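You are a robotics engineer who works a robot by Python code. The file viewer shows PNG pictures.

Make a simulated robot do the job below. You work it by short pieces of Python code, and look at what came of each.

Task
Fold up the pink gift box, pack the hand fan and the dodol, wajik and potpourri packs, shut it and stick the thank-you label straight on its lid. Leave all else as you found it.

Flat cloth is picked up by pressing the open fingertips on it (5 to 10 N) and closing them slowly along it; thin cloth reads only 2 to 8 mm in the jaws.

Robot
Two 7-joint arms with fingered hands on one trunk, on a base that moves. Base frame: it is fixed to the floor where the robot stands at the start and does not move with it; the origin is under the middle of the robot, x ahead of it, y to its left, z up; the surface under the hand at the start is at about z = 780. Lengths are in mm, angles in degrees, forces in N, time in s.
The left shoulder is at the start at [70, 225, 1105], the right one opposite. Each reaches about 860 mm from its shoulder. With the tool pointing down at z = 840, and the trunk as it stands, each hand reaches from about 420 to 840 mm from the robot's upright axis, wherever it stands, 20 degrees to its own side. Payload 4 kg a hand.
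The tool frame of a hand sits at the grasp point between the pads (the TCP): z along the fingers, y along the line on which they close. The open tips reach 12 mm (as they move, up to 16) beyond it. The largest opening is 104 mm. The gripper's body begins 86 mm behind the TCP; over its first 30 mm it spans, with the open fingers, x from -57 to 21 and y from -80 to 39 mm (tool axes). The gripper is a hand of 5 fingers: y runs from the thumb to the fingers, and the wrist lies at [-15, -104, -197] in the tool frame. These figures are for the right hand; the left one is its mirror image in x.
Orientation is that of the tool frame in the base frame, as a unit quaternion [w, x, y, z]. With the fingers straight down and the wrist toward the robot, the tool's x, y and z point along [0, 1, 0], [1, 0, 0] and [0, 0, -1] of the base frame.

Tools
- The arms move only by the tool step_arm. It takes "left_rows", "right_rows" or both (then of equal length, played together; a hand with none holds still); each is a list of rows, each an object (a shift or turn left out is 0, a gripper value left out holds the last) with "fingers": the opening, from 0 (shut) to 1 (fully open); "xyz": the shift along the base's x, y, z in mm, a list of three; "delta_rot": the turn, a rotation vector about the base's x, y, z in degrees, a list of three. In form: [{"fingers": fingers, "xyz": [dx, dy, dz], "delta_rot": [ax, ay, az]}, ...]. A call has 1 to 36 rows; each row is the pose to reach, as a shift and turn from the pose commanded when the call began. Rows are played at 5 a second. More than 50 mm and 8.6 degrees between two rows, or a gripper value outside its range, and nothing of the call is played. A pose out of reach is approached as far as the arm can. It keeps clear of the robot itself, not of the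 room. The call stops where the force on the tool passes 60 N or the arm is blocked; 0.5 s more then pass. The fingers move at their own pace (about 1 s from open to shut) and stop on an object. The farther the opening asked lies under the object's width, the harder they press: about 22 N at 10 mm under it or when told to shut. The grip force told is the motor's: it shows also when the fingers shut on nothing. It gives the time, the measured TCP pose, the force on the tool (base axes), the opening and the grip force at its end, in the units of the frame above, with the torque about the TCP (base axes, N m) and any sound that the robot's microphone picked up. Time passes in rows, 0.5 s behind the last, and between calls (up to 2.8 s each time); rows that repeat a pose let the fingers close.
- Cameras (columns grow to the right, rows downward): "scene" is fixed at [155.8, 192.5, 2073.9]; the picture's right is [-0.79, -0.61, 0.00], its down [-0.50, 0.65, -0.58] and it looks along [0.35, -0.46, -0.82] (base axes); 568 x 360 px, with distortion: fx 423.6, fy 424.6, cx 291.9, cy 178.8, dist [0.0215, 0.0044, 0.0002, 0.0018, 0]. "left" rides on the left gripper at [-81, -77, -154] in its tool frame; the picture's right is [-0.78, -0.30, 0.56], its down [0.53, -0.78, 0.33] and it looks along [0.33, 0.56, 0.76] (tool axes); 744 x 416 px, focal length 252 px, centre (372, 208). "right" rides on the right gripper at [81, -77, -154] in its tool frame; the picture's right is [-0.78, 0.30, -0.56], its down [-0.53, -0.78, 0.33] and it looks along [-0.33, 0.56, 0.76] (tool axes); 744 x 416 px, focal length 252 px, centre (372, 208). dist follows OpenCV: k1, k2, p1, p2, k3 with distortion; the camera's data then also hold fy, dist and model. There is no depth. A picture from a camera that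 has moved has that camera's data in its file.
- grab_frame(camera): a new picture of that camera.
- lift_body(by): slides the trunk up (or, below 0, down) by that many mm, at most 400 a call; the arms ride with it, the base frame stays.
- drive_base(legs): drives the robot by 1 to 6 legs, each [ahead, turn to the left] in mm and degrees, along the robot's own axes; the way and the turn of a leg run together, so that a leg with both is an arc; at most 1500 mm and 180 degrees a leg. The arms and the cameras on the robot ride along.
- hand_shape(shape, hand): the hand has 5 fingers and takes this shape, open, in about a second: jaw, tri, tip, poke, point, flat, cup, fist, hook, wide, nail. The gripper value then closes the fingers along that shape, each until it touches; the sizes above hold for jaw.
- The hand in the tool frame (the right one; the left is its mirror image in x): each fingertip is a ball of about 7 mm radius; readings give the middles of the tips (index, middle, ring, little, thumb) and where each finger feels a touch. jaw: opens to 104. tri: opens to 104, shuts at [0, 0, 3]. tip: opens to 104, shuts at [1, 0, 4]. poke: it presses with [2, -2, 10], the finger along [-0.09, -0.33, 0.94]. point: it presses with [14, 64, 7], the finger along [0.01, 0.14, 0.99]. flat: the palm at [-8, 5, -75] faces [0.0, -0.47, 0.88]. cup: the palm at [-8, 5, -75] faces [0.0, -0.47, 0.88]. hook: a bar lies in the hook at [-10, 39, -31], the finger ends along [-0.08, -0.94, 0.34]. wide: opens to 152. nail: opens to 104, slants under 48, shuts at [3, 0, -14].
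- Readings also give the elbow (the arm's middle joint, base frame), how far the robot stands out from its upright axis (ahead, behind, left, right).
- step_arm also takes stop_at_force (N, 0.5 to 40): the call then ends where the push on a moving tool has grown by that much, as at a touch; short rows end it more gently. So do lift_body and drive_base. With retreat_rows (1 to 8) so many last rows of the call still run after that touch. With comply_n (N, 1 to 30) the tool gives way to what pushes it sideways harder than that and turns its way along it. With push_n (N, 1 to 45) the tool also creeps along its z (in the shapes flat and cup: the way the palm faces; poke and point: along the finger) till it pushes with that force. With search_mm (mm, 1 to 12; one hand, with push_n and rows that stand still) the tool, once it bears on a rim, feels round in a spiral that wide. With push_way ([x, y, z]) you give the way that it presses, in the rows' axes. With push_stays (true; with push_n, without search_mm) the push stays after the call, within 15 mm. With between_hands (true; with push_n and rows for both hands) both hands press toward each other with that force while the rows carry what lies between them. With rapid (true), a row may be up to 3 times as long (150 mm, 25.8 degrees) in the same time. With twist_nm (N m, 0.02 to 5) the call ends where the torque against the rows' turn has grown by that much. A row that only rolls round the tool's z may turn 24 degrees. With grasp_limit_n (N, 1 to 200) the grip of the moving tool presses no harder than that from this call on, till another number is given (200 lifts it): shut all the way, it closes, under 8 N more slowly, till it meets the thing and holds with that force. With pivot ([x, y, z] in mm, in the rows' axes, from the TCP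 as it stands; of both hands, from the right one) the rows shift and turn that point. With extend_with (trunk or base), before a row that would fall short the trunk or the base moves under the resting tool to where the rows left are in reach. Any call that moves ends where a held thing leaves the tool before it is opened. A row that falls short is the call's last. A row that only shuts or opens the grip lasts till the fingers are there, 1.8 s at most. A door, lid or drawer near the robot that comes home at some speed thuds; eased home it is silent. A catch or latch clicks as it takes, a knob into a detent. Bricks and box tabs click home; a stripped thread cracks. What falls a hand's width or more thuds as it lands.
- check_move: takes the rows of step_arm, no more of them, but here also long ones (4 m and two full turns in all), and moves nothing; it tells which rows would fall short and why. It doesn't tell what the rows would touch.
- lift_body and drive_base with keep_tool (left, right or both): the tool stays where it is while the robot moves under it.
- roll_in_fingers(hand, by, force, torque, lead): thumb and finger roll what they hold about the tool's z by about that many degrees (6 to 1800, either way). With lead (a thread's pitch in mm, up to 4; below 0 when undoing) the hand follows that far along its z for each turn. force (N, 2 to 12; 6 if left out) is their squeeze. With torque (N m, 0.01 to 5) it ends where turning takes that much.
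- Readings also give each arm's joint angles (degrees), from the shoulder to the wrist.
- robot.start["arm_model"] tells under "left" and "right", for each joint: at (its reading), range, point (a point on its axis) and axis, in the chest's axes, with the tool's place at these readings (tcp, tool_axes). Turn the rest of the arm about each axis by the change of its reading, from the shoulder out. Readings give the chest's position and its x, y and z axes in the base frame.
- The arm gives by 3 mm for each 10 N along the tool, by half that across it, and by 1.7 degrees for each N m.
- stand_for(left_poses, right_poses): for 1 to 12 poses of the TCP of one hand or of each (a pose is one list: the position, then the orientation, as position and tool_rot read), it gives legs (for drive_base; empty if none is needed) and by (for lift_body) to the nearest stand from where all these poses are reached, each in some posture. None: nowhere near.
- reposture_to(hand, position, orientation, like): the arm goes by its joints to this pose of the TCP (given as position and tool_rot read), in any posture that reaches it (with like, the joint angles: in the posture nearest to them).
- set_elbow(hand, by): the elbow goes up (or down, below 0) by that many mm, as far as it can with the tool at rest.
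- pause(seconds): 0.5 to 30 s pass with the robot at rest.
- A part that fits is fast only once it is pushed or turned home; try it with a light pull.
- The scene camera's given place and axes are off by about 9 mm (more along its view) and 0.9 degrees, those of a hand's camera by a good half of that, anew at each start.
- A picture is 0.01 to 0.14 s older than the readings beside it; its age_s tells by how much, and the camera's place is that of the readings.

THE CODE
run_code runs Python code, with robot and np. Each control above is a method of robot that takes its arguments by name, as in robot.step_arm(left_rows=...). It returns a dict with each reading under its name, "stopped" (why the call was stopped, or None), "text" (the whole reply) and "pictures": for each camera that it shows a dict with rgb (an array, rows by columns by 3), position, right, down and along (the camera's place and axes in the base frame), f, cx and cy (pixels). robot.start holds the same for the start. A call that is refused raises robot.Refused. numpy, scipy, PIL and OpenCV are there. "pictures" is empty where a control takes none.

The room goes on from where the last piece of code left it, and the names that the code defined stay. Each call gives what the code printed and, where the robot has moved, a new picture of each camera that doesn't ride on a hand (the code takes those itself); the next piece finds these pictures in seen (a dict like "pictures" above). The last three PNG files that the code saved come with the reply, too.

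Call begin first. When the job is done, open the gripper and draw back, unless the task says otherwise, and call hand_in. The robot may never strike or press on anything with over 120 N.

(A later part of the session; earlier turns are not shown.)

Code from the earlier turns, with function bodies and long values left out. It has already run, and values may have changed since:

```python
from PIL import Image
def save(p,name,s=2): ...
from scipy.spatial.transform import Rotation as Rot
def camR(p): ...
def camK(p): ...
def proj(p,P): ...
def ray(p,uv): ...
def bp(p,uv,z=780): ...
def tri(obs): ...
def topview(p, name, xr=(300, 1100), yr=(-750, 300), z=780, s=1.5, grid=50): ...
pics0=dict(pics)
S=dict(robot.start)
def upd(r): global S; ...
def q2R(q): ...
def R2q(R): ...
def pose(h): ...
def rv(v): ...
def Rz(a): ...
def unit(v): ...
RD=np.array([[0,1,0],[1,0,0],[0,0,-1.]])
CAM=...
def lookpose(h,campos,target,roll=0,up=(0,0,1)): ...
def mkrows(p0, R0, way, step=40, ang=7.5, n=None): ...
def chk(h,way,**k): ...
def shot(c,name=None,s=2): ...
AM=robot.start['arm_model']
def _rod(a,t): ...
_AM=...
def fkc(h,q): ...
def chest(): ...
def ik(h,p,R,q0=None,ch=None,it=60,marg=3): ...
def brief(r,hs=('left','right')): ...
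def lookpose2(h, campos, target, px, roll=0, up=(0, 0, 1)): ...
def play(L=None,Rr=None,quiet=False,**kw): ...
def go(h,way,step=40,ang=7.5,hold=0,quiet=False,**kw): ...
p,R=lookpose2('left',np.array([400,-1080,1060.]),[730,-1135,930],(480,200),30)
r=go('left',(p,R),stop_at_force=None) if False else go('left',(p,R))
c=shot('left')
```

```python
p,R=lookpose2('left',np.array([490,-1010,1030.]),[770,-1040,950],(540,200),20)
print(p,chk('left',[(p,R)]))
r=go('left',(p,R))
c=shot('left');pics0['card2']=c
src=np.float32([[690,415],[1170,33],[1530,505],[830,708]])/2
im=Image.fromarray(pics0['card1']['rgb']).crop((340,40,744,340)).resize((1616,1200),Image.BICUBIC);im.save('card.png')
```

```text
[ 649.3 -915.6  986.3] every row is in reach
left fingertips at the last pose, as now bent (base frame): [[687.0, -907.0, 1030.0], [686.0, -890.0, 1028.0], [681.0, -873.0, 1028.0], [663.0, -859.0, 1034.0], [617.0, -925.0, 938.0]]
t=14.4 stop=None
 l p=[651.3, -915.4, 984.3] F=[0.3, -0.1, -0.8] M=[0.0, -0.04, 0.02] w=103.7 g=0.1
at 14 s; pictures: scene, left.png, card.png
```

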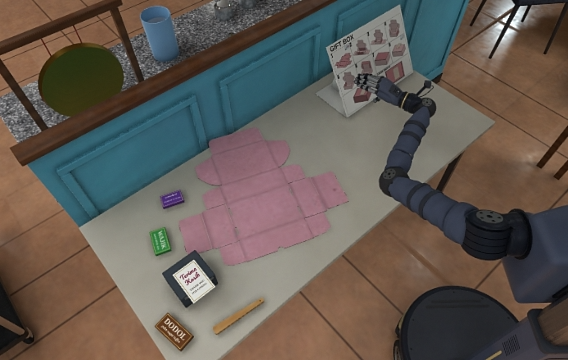

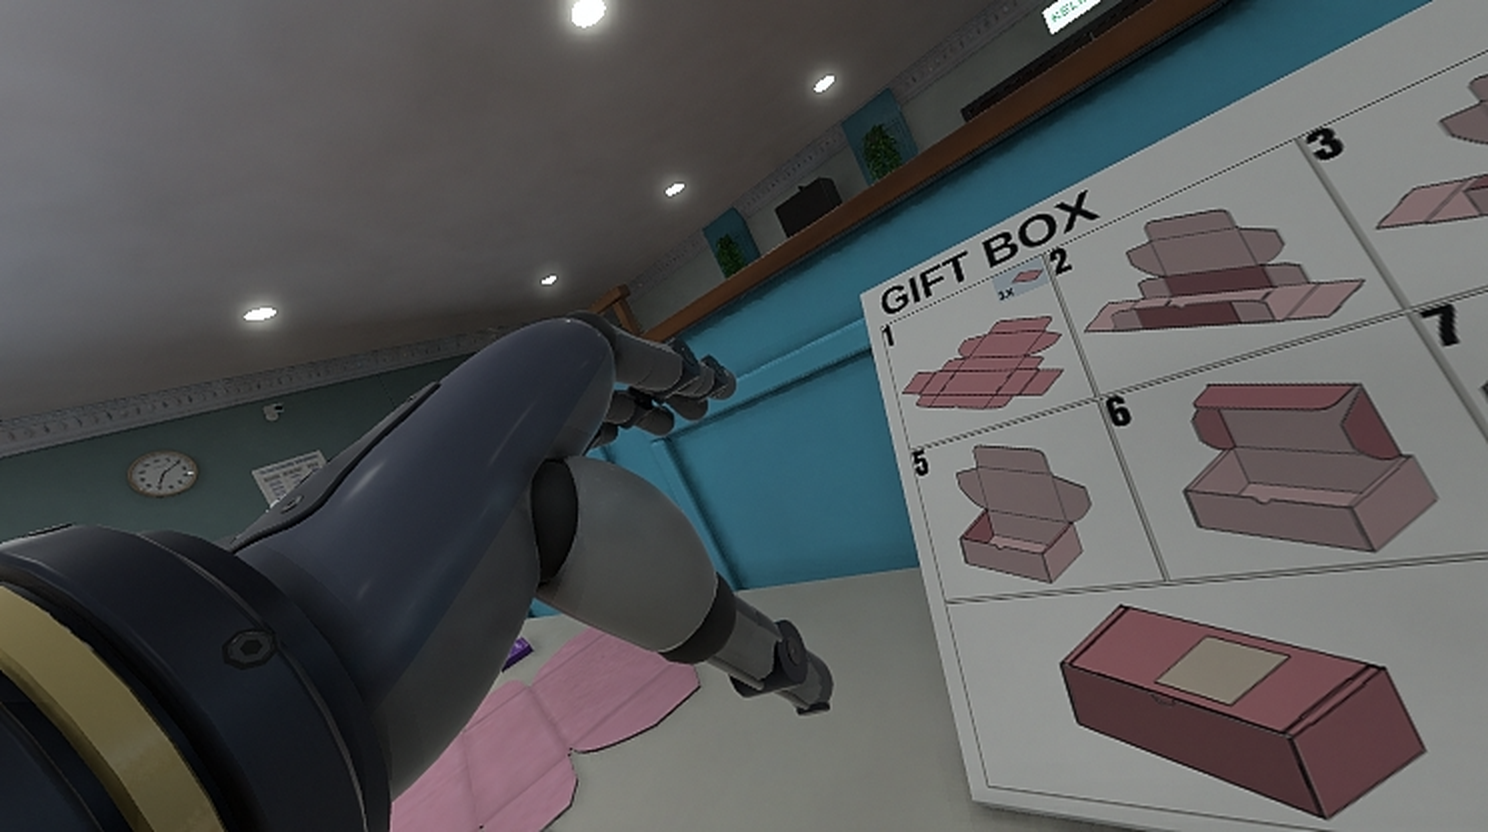

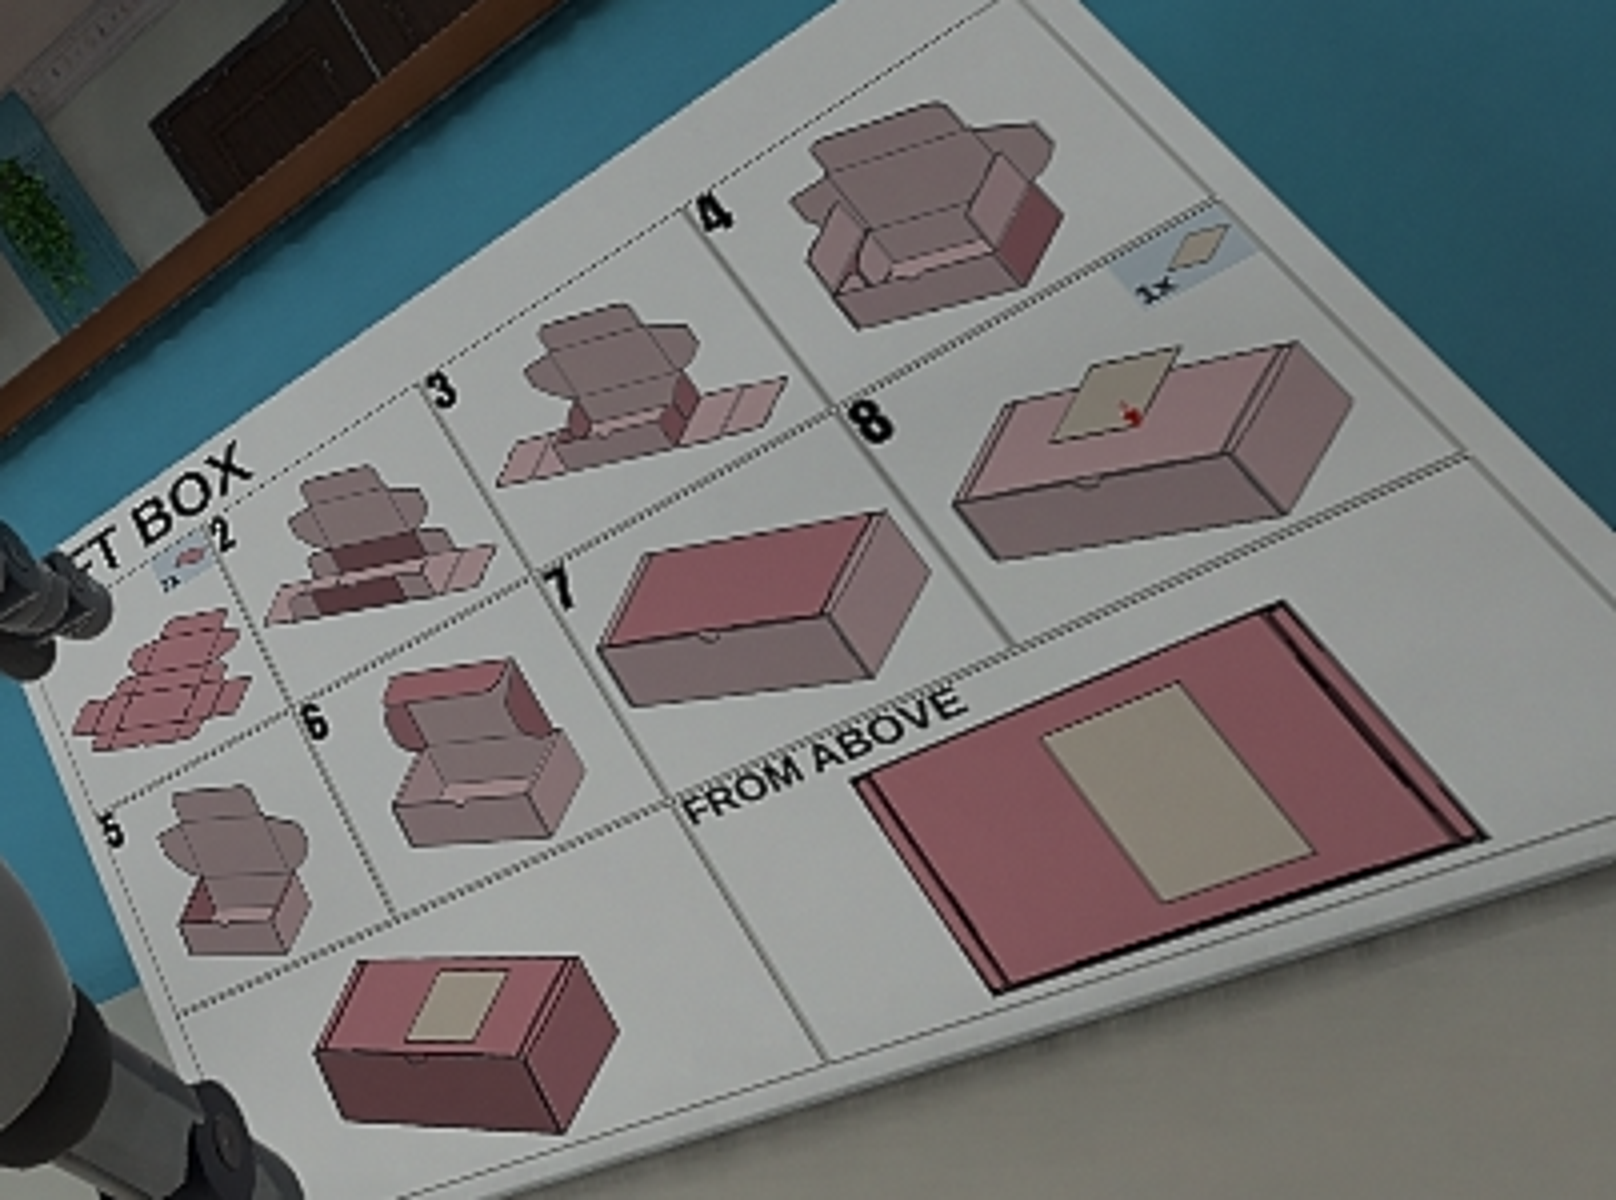

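```python
def base(): return np.array(S['robot x, y, heading'],float)
def rel(p,R=None):
    b=base();Q=Rz(b[2]);pp=Q@np.array(p,float)+[b[0],b[1],0]
    return pp if R is None else (pp,Q@R)
go('left',rel([500,200,1050],RD))
print(S['left_joint angles'])
TH=-11.2;Tn=Rz(TH)@[1,0,0];Tt=Rz(TH)@[0,1,0]
def T(a,b,z=780): return Tn*(a+468)+Tt*b+[0,0,z]
def Tinv(p): p=np.asarray(p,float);return np.stack([p@Tn-468,p@Tt,p[...,2]],-1)
print(Tinv([base()[0],base()[1],0]),base())
def wrap(a): return (a+180)%360-180
def legs_to(xy,head,back=False):
    b=base();d=np.array(xy[:2])-b[:2];a=np.degrees(np.arctan2(d[1],d[0]));L=np.linalg.norm(d)
    if back: a+=180;L=-L
    return [[0,float(wrap(a-b[2]))],[float(L),0],[0,float(wrap(head-a))]]
print(legs_to(T(-430,-300),TH),legs_to(T(-430,-300),TH,True))
```

```text
t=17.0 stop=None
 l p=[331.4, -870.6, 1051.7] F=[-0.2, 0.3, -0.1] M=[0.01, 0.05, 0.04] w=103.7 g=0.1
[78.1, 45.2, -46.2, 119.7, 62.9, -109.2, 56.6]
[-483.7 -624.9    0. ] [-136.8 -609.9  -50.9]
[[0, 120.30830823570204], [329.269389893788, 0], [0, -80.60830823570204]] [[0, -59.69169176429796], [-329.269389893788, 0], [0, 99.39169176429795]]
at 17 s; pictures: scene
```

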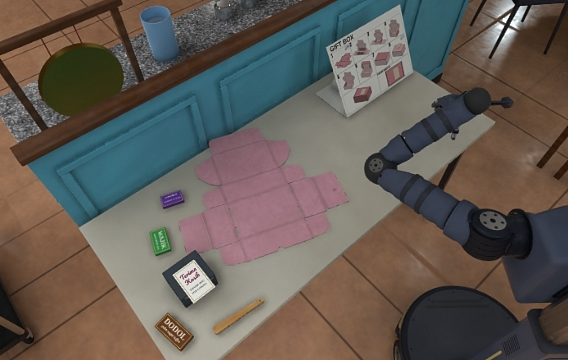

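```python
l=legs_to(T(-430,-300),TH,True)
r=upd(robot.drive_base(legs=l[:2]));print(r['stopped'],base(),Tinv([*base()[:2],0]))
r=upd(robot.drive_base(legs=[[0,float(wrap(TH-base()[2]))]]));print(r['stopped'],base(),Tinv([*base()[:2],0]))
brief(r)
cl=shot('left');cr=shot('right')
```

```text
None [ -36.  -292.6 -108.1] [-446.5 -294.     0. ]
None [ -40.4 -289.    -9.1] [-451.5 -291.3    0. ]
t=26.7 stop=None
 l p=[489.2, -176.9, 1050.1] F=[1.2, 0.1, -0.3] M=[-0.02, 0.0, 0.0] w=103.7 g=0.0
 r p=[325.2, -711.1, 985.4] F=[-0.1, 0.4, 0.3] M=[-0.01, 0.0, -0.01] w=103.7 g=0.2
at 27 s; pictures: scene, left.png, right.png
```

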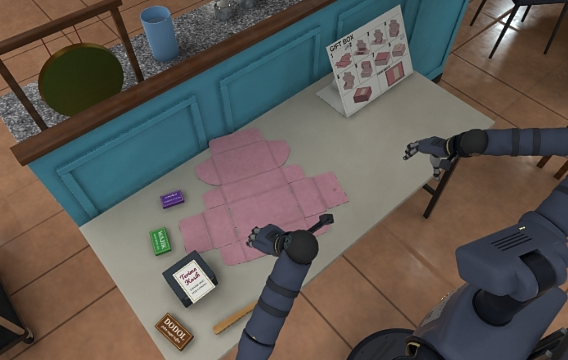

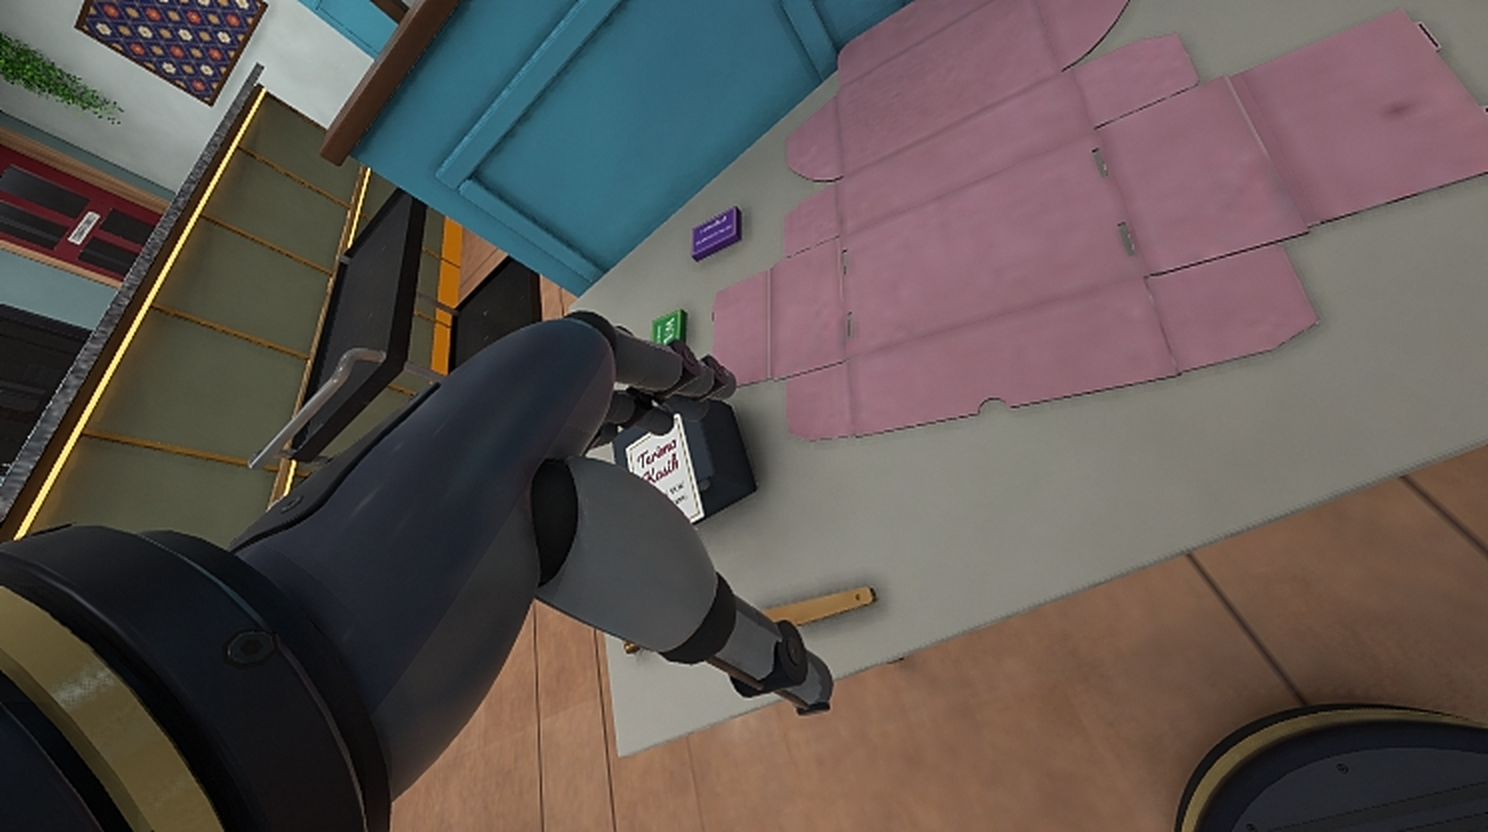

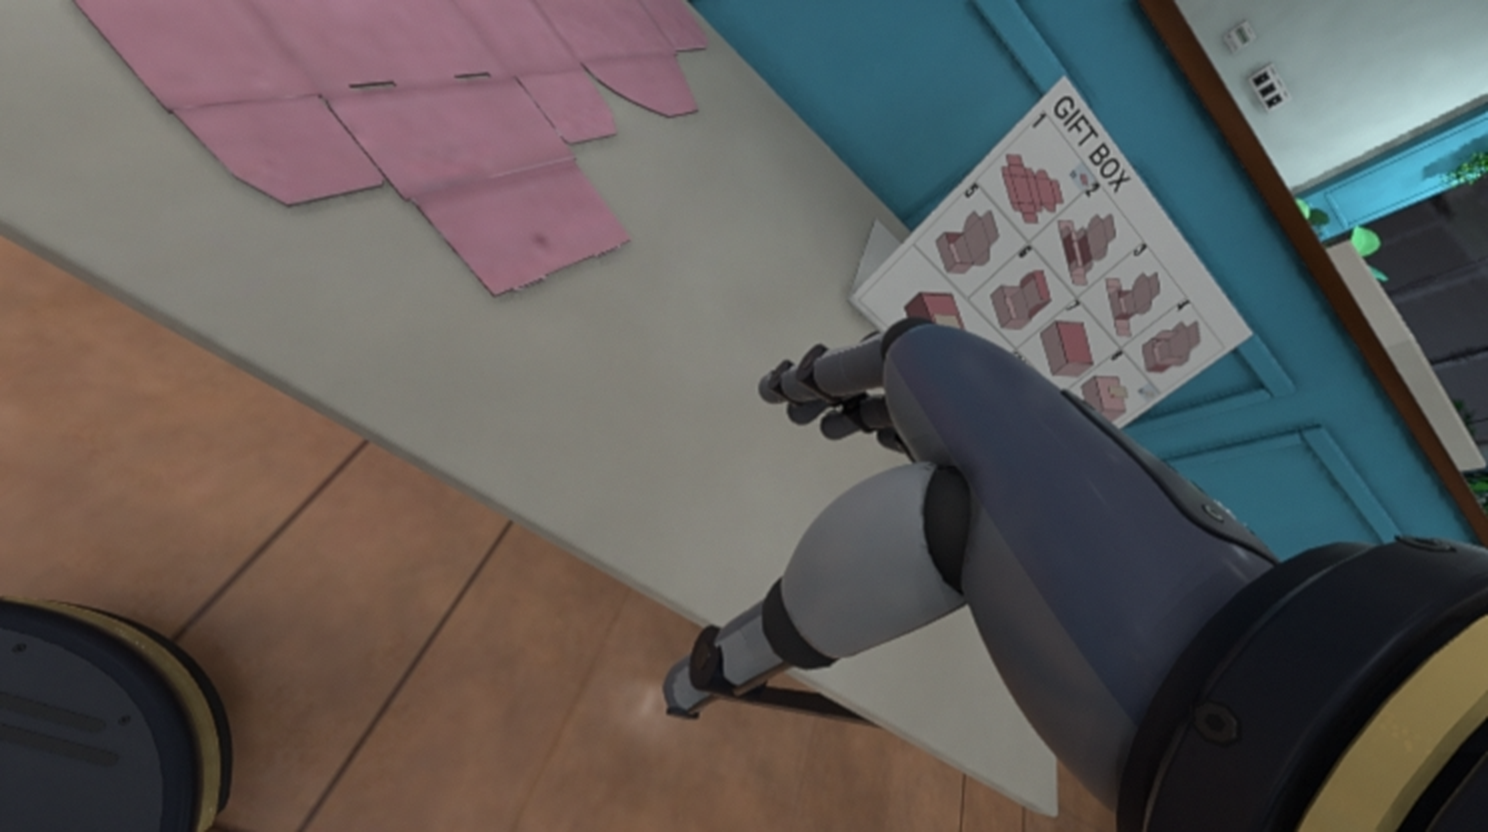

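```python
views={'left':[cl],'right':[cr]}
def tagpose(c,h): c['tp'],c['tR']=pose(h); c['h']=h; return c
tagpose(cl,'left');tagpose(cr,'right')
def shot(c,name=None,s=2):
    r=robot.grab_frame(camera=c);p=r['pictures'][c]
    if c!='scene': tagpose(p,c)
    if name is not False: save(p,name or c+'.png',3 if c=='scene' and s==2 else s)
    return p
def findlook(h,campos,target,px,rolls=range(-180,180,15),up=(1,0,0),minz=None):
    best=None;q0=np.array(S[h+'_joint angles'])
    for roll in rolls:
        p,R=lookpose2(h,np.array(campos,float),target,px,roll,up)
        q,e,pts=ik(h,p,R,it=40,marg=6)
        if e<1:
            cost=np.abs(q-q0).sum()+np.degrees(Rot.from_matrix(R@pose(h)[1].T).magnitude())
            if best is None or cost<best[0]: best=(cost,roll,p,R,q)
    return best
for cp,tg in [([600,-330,1130],[720,-380,780]),([620,-180,1100],[740,-240,780])]:
    b=findlook('left',cp,tg,(520,190));print(b[0],b[1],b[2],b[4]);print(chk('left',[(b[2],b[3])]))
b=findlook('left',[600,-330,1130],[720,-380,780],(520,190))
go('left',(b[2],b[3]));c=shot('left');views['left'].append(c)
topview(c,'top.png',xr=(450,1100),yr=(-700,-50),s=2.2,z=782);
```

```text
127.79011999842804 30 [ 658.  -247.5  968.7] [ 78.7  23.7 -57.8  76.2  44.7 -94.   53.7]
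every row is in reach
left fingertips at the last pose, as now bent (base frame): [[715.0, -248.0, 962.0], [715.0, -231.0, 961.0], [714.0, -214.0, 964.0], [711.0, -199.0, 983.0], [599.0, -253.0, 972.0]]
120.05570284237966 15 [ 656.2 -107.6  927.8] [ 67.9  41.9 -49.8  84.8  47.5 -89.8  59.7]
every row is in reach
left fingertips at the last pose, as now bent (base frame): [[712.0, -95.0, 920.0], [707.0, -79.0, 916.0], [702.0, -62.0, 918.0], [696.0, -46.0, 934.0], [600.0, -127.0, 933.0]]
t=28.3 stop=None
 l p=[656.5, -250.0, 968.4] F=[0.1, 0.6, 0.3] M=[0.05, -0.01, 0.0] w=103.7 g=0.1
at 28 s; pictures: scene, left.png, top.png
```

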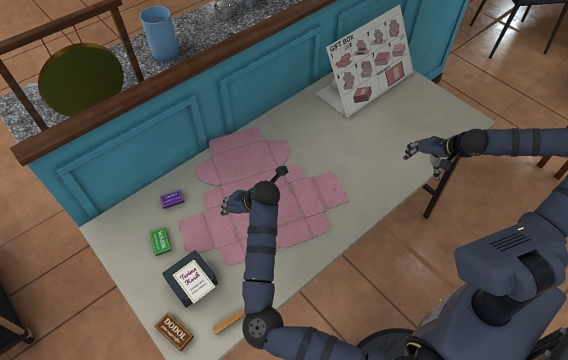

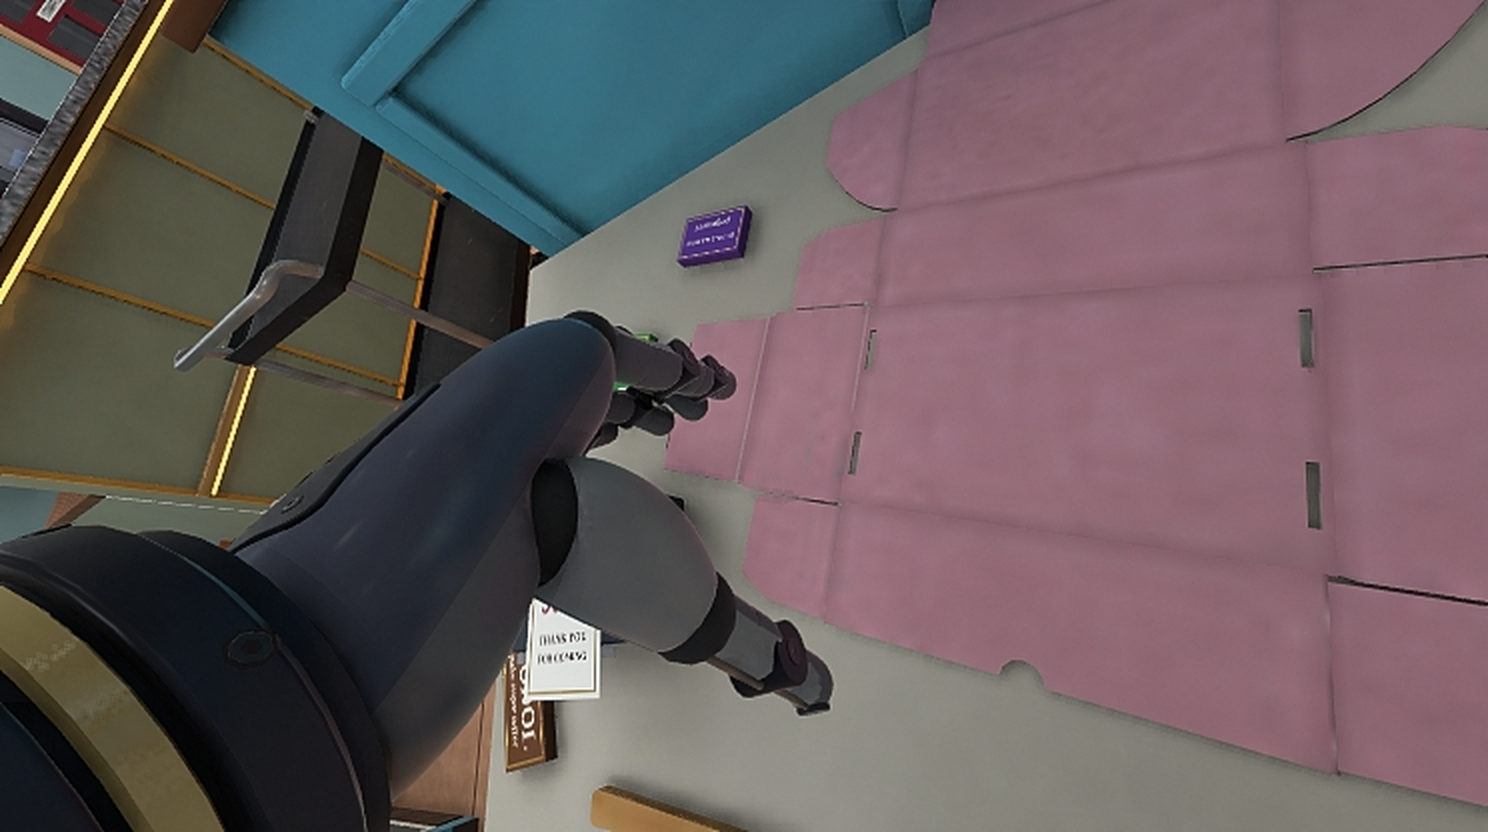

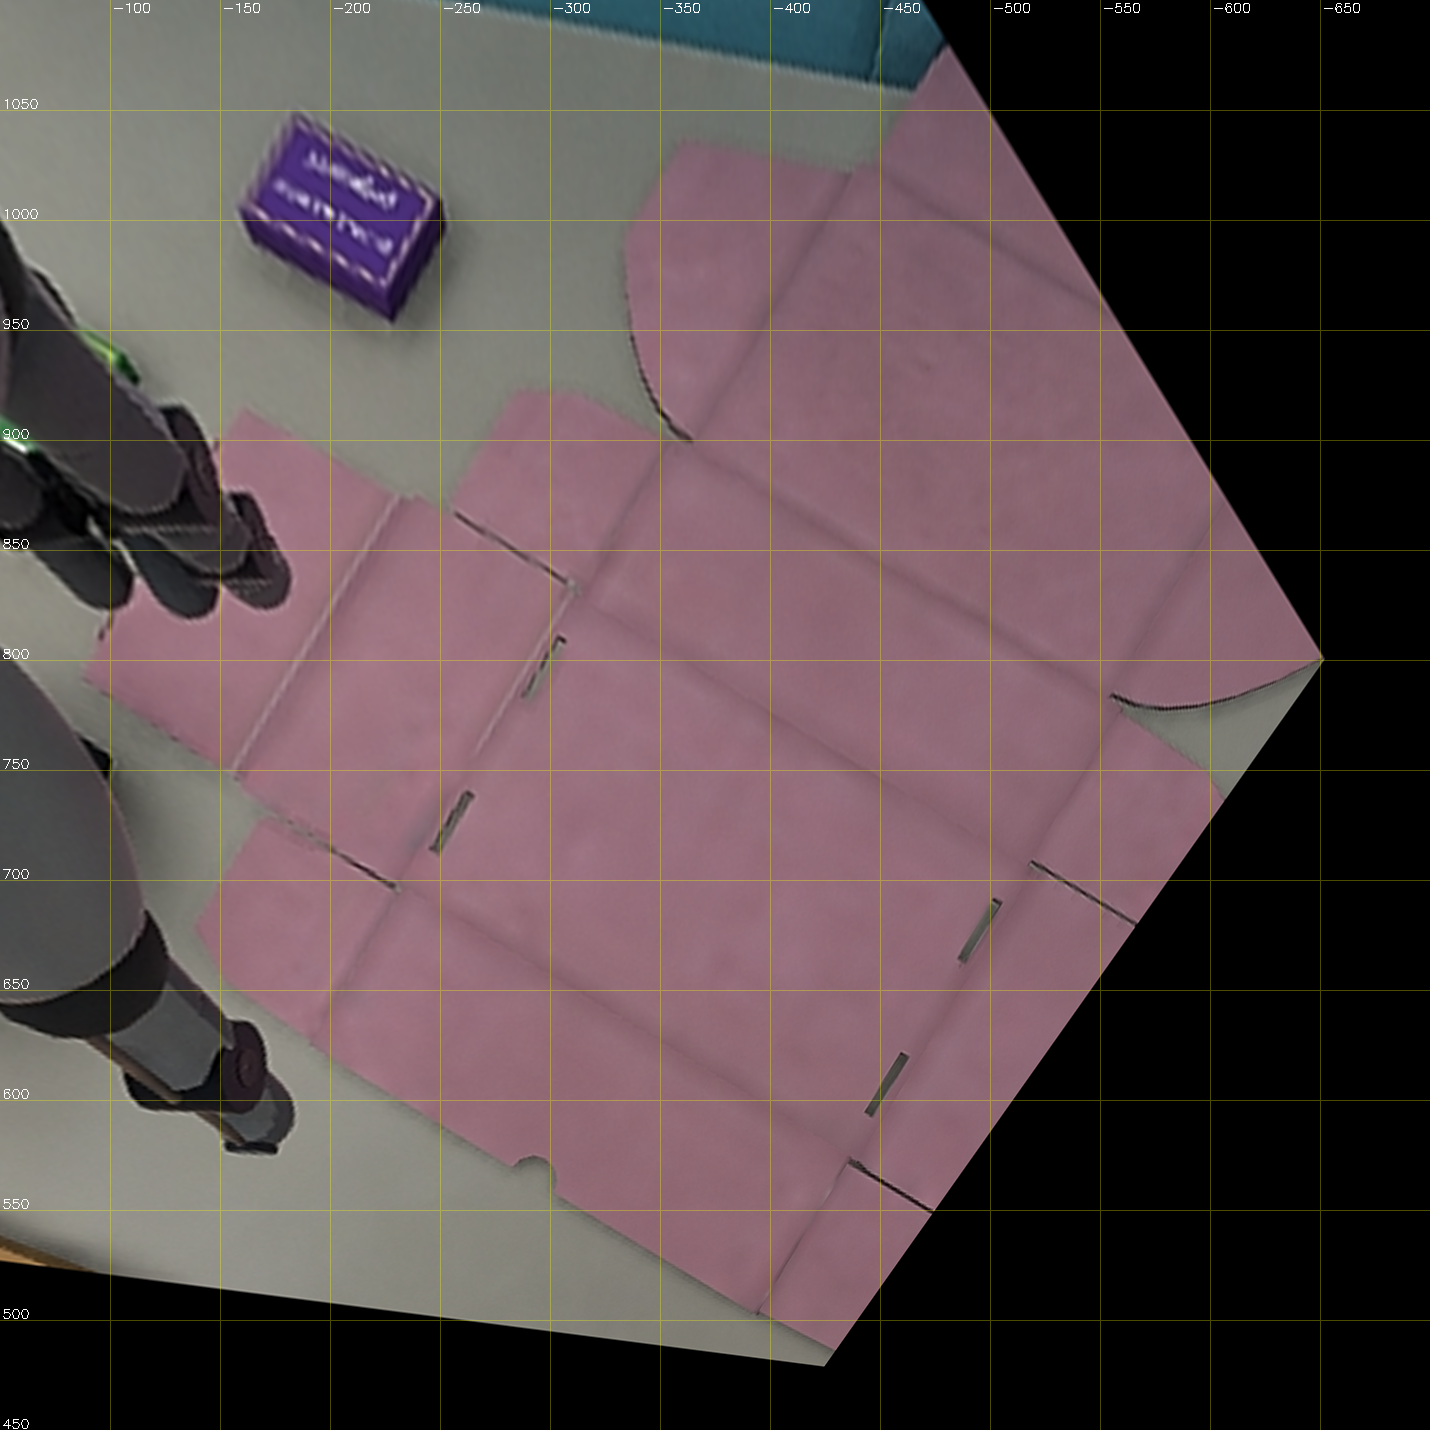

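```python
def lookat(h,cp,tg,px=None,up=(1,0,0),name=False,**k):
    px=px or ((520,190) if h=='left' else (224,190))
    b=findlook(h,cp,tg,px,up=up,**k)
    if b is None: print('no look pose');return None
    t=chk(h,[(b[2],b[3])])
    if not t.startswith('every'): print(t[:250]);return None
    print(b[1],b[2]);go(h,(b[2],b[3]),quiet=True,hold=1)
    c=shot(h,name);return c
for cp,tg,px in [([640,-250,1200],[760,-400,780],(500,200)),([450,-330,1150],[760,-400,780],(500,160))]:
    c=lookat('left',cp,tg,px,name='v%d.png'%len(views['left']))
    if c: views['left'].append(c)
c=lookat('left',[380,-200,930],[760,-400,780],(520,160),up=(0,0,1),name='low.png')
if c: views['left'].append(c)
```

```text
15 [ 667.2 -218.6 1014.3]
45 [ 560.2 -248.8 1017.8]
60 [ 569.6 -184.8  924.4]
at 33 s; pictures: scene, v2.png, v3.png, low.png
```

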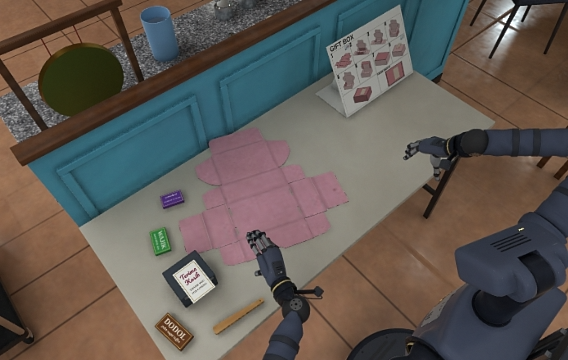

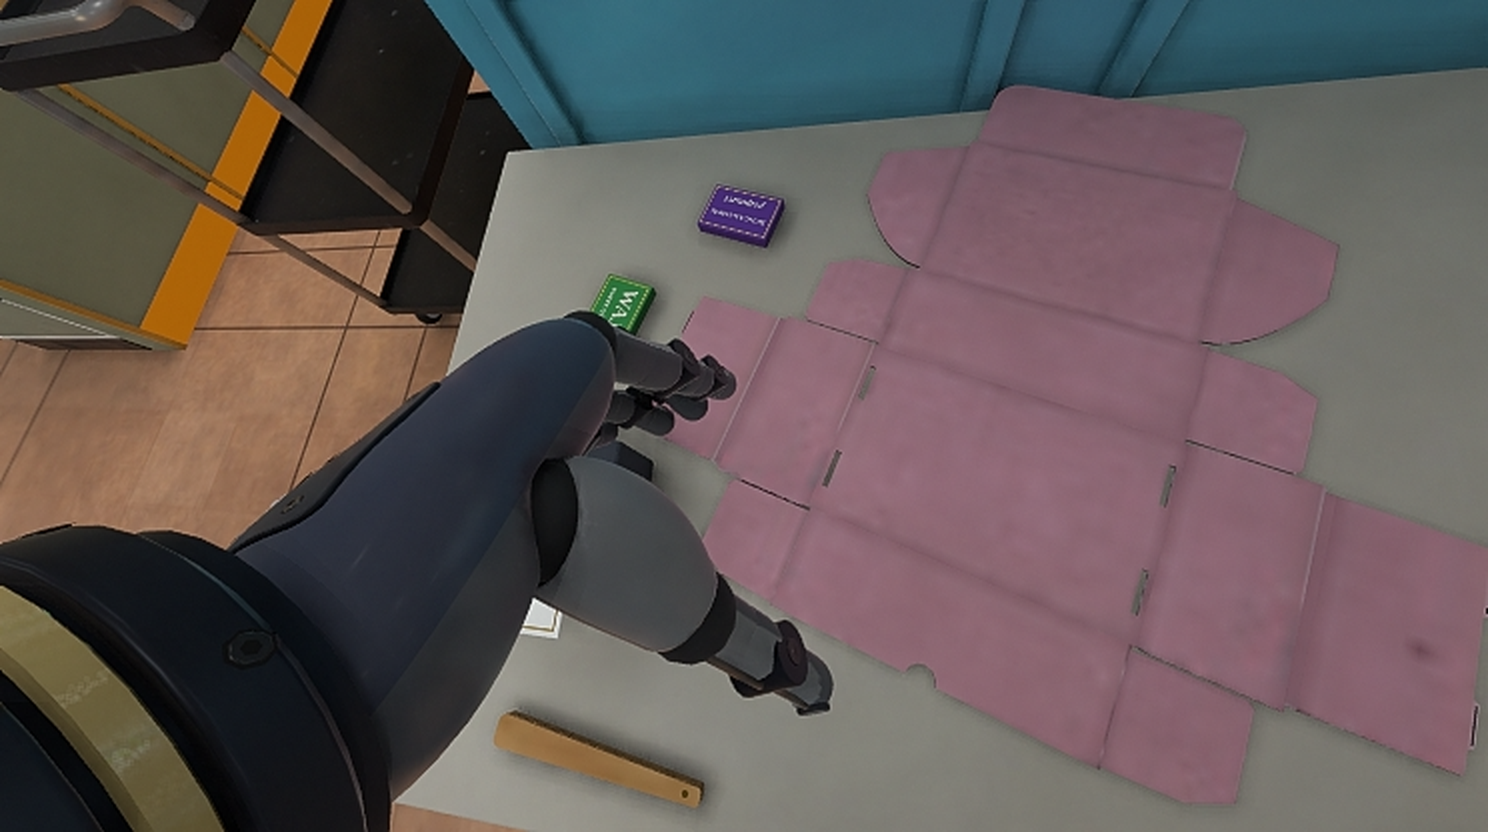

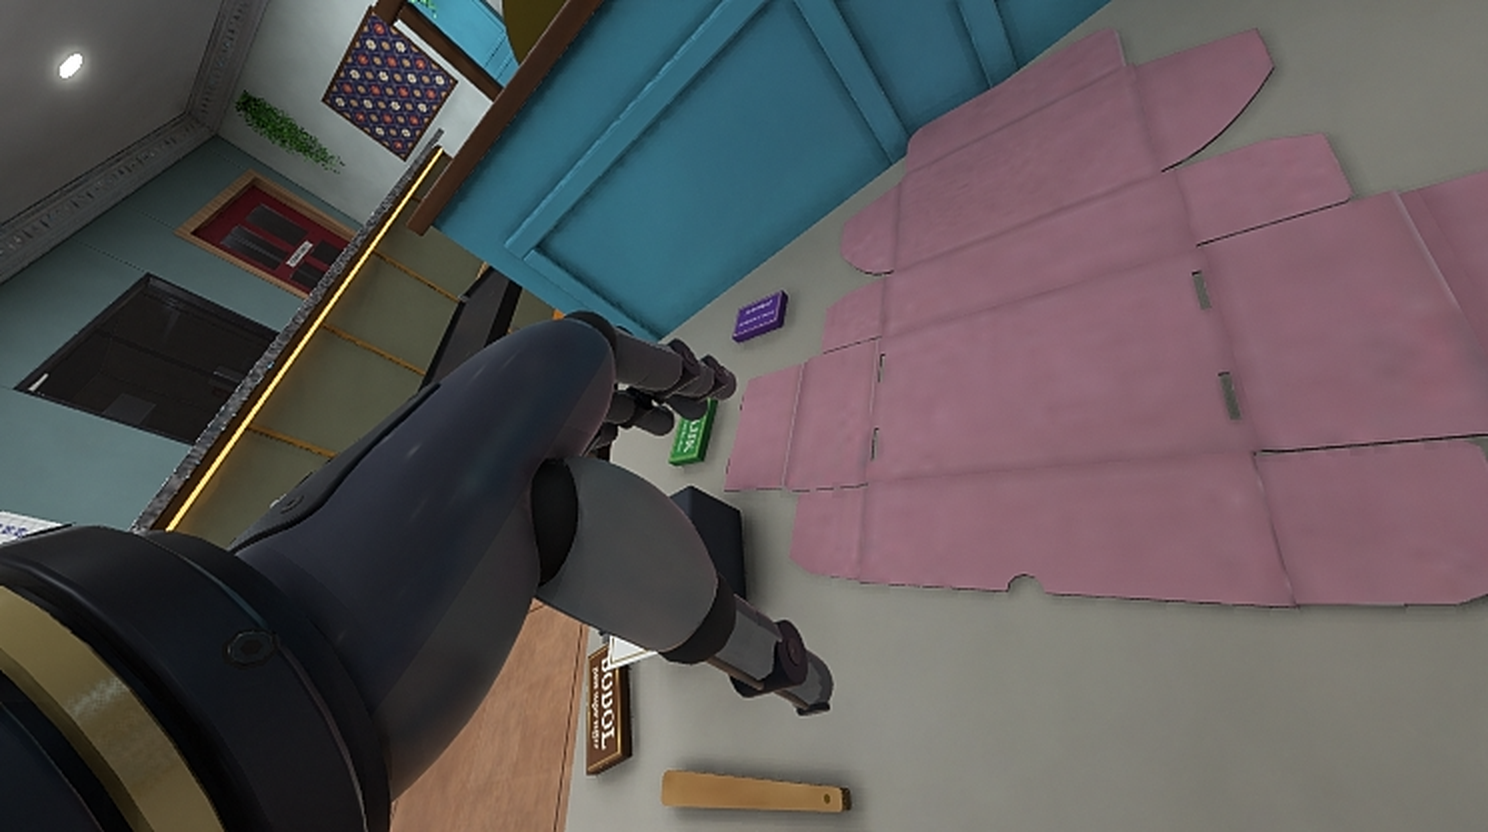

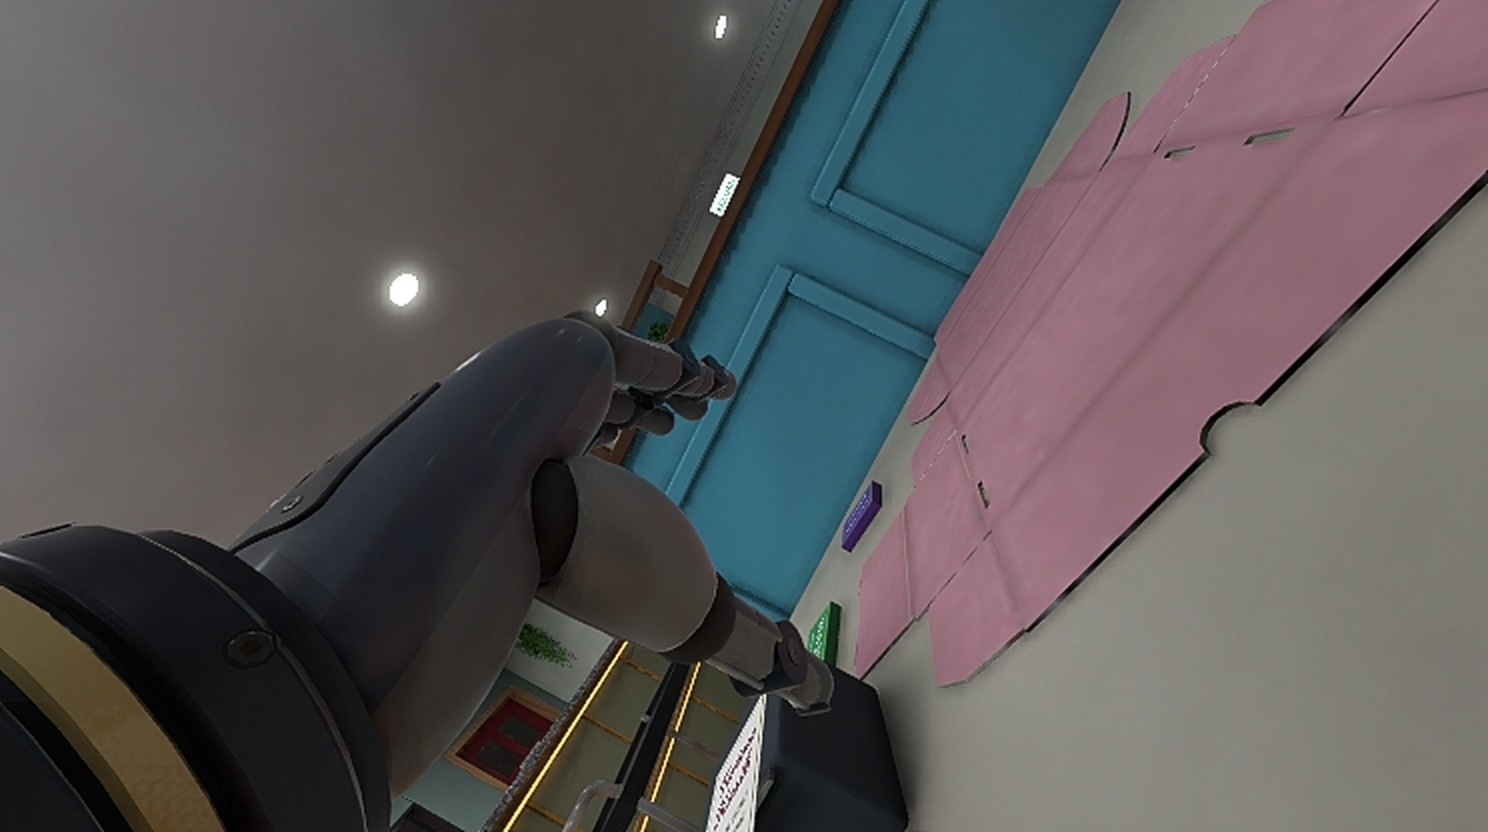

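```python
go('left',rel([480,300,1050],RD),quiet=True)
for cp,tg,px in [([560,-520,1150],[720,-380,780],(230,180)),([620,-420,1180],[740,-380,780],(230,220)),([420,-560,980],[720,-400,780],(230,160))]:
    c=lookat('right',cp,tg,px,name='r%d.png'%len(views['right']))
    if c: views['right'].append(c)
```

```text
no look pose
no look pose
-90 [ 596.1 -589.7  914.3]
at 38 s; pictures: scene, r1.png
```

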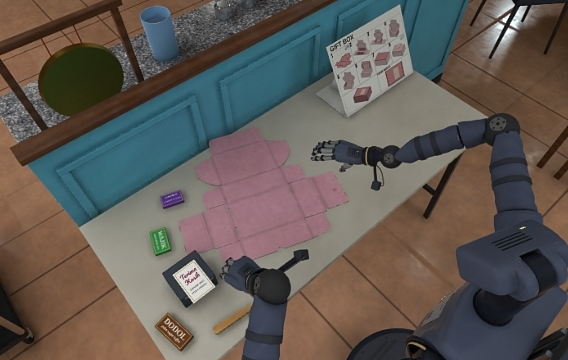

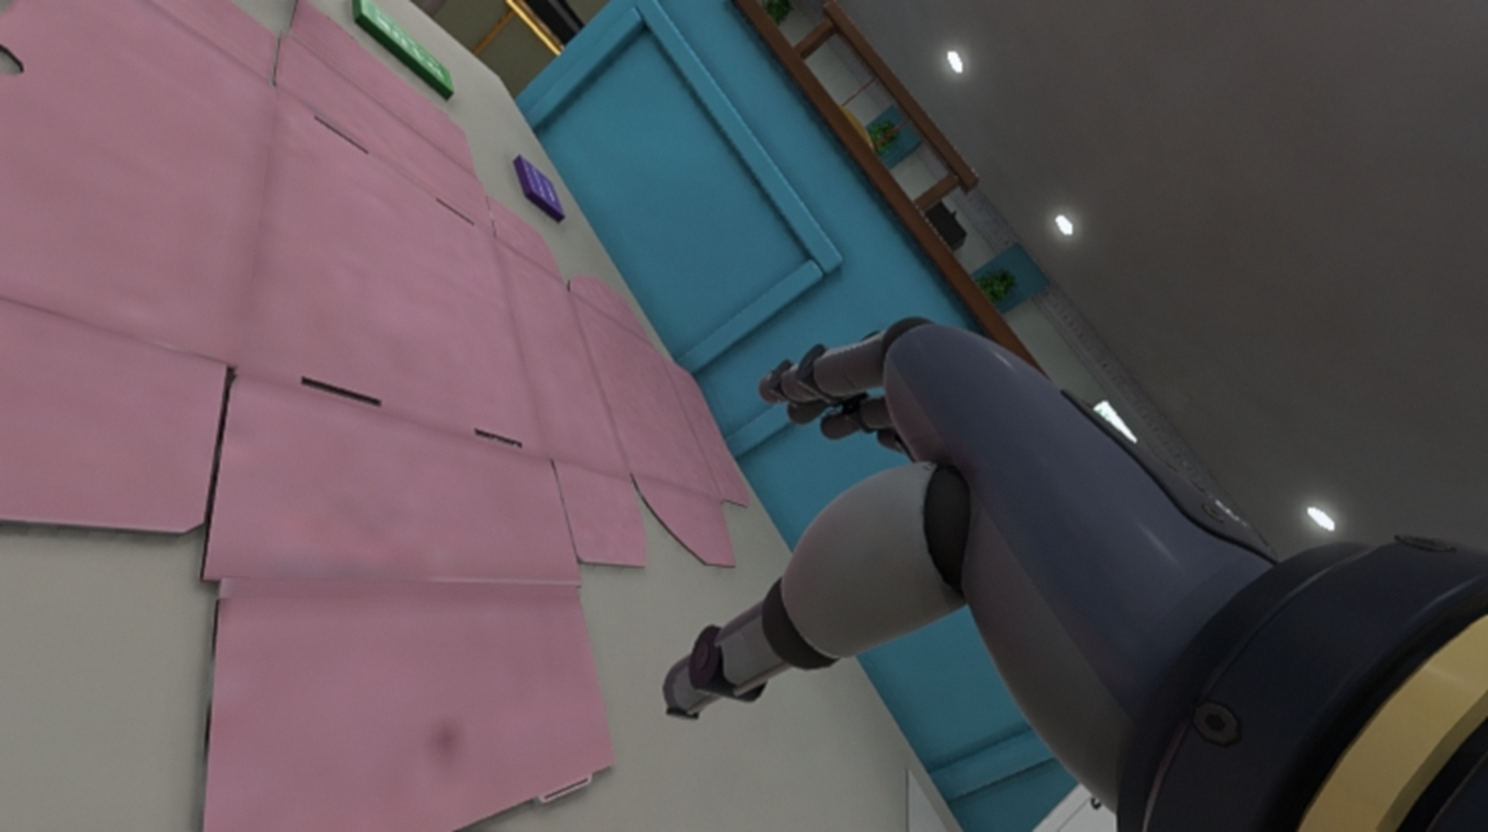

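```python
print(S['right_joint angles'],S['left_joint angles'])
for cp,tg,px in [([560,-470,1150],[720,-380,780],(230,180)),([600,-400,1120],[720,-380,780],(260,220))]:
    c=lookat('right',cp,tg,px,name='r%d.png'%len(views['right']))
    if c: views['right'].append(c)
print(S['right_joint angles'])
```

```text
[-66.8, 133.9, 41.0, 99.1, -30.6, -18.7, 125.4] [93.1, 71.3, -64.9, 121.5, 77.2, -89.1, 47.5]
no look pose
no look pose
[-66.8, 133.9, 41.0, 99.1, -30.6, -18.7, 125.4]
at 38 s; pictures: none, as the robot has not moved
```

```python
print(fkc('right',AM['left']['at'])[:2])
def margin(h,q):
    r=_AM[h]['rng'];return np.minimum(q-r[:,0],r[:,1]-q)
SEEDS=[[63,15,-41,106,30,-105,49],[70,60,-55,110,70,-90,50],[50,90,-35,115,80,-65,50],[12,120,-11,130,86,-43,47],[30,40,0,90,0,-60,50],[90,60,-90,90,30,-60,50],[40,60,-40,90,90,-60,-30],[40,60,-40,90,-30,-60,120],[30,30,-20,90,-60,40,-30],[30,60,-20,90,90,40,100]]
def iks(h,p,R,ch=None,seeds=SEEDS):
    out=[]
    for s in seeds:
        q,e,pts=ik(h,p,R,q0=s,ch=ch,it=50)
        if e<1: out.append((margin(h,q).min(),q,pts[3]))
    return sorted(out,key=lambda x:-x[0])
p,R=rel([520,-250,1020],RD)
for o in iks('right',p,R): print(o)
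```

```text
(array([ 556. ,  -68.8, -118.5]), array([[ 0.,  1.,  0.],
       [ 1., -0., -0.],
       [-0.,  0., -1.]]))
(np.float64(25.101519562840963), array([ 99.9,  62.2, -80.2, 118.9,  72. , -83.7,  56.9]), array([ 119.8, -833.2, 1138.7]))
(np.float64(19.527802560782533), array([ 78. ,  57.4, -53.3, 119. ,  65.4, -95.5,  52.3]), array([ 142.9, -823.4, 1077.8]))
(np.float64(14.755419443450677), array([  71.2,   54.1,  -44.4,  118.9,   62.2, -100.2,   49.9]), array([ 153.5, -814.5, 1053.4]))
(np.float64(13.275706797202872), array([  69.4,   52.9,  -41.9,  118.9,   61.2, -101.7,   49.1]), array([ 156.9, -811.2, 1046.1]))
(np.float64(12.417021163653999), array([-24.9, 134.6,  29.6, 118.9,  89.8, -46.7,  63.2]), array([  77.1, -771.3, 1315. ]))
(np.float64(11.948359730624489), array([  67.8,   51.8,  -39.7,  118.9,   60.2, -103.1,   48.3]), array([ 160. , -808. , 1039.5]))
(np.float64(3.944792548148996), array([  60.3,   44.3,  -28.2,  118.9,   53.6, -111.1,   42.9]), array([ 179.5, -783. , 1001. ]))
(np.float64(3.367183265810013), array([  59.9,   43.7,  -27.4,  118.9,   53. , -111.6,   42.4]), array([ 181. , -780.8,  998.4]))
(np.float64(3.0), array([  59.6,   43.3,  -26.9,  118.9,   52.7, -112. ,   42.1]), array([ 182. , -779.4,  996.6]))
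at 38 s; pictures: none, as the robot has not moved
```

```python
go('right',(pose('right')[0]+[0,0,110],None),quiet=True)
r=upd(robot.reposture_to(hand='right',position=[float(x) for x in p],orientation=R2q(R),like=[90,60,-68,119,70,-88,55]));brief(r);print(S['right_joint angles'])
for cp,tg,px in [([560,-470,1150],[720,-380,780],(230,180)),([600,-400,1120],[720,-380,780],(260,220))]:
    c=lookat('right',cp,tg,px,name='r%d.png'%len(views['right']))
    if c: views['right'].append(c)
print(S['right_joint angles'])
```

```text
t=44.6 stop=None
 l p=[483.6, -71.0, 1051.3] F=[0.0, 0.0, -0.3] M=[0.0, -0.01, -0.01] w=103.8 g=0.1
 r p=[433.1, -616.8, 1019.6] F=[-0.5, 1.0, -0.1] M=[-0.01, 0.01, -0.01] w=103.8 g=0.1
[86.4, 60.2, -64.2, 119.1, 68.2, -90.3, 54.7]
-15 [ 596.9 -531.2  973.7]
-15 [ 652.3 -470.8  951.3]
[84.8, 18.7, -72.3, 67.9, 56.2, -75.3, 57.3]
at 47 s; pictures: scene, r2.png, r3.png
```

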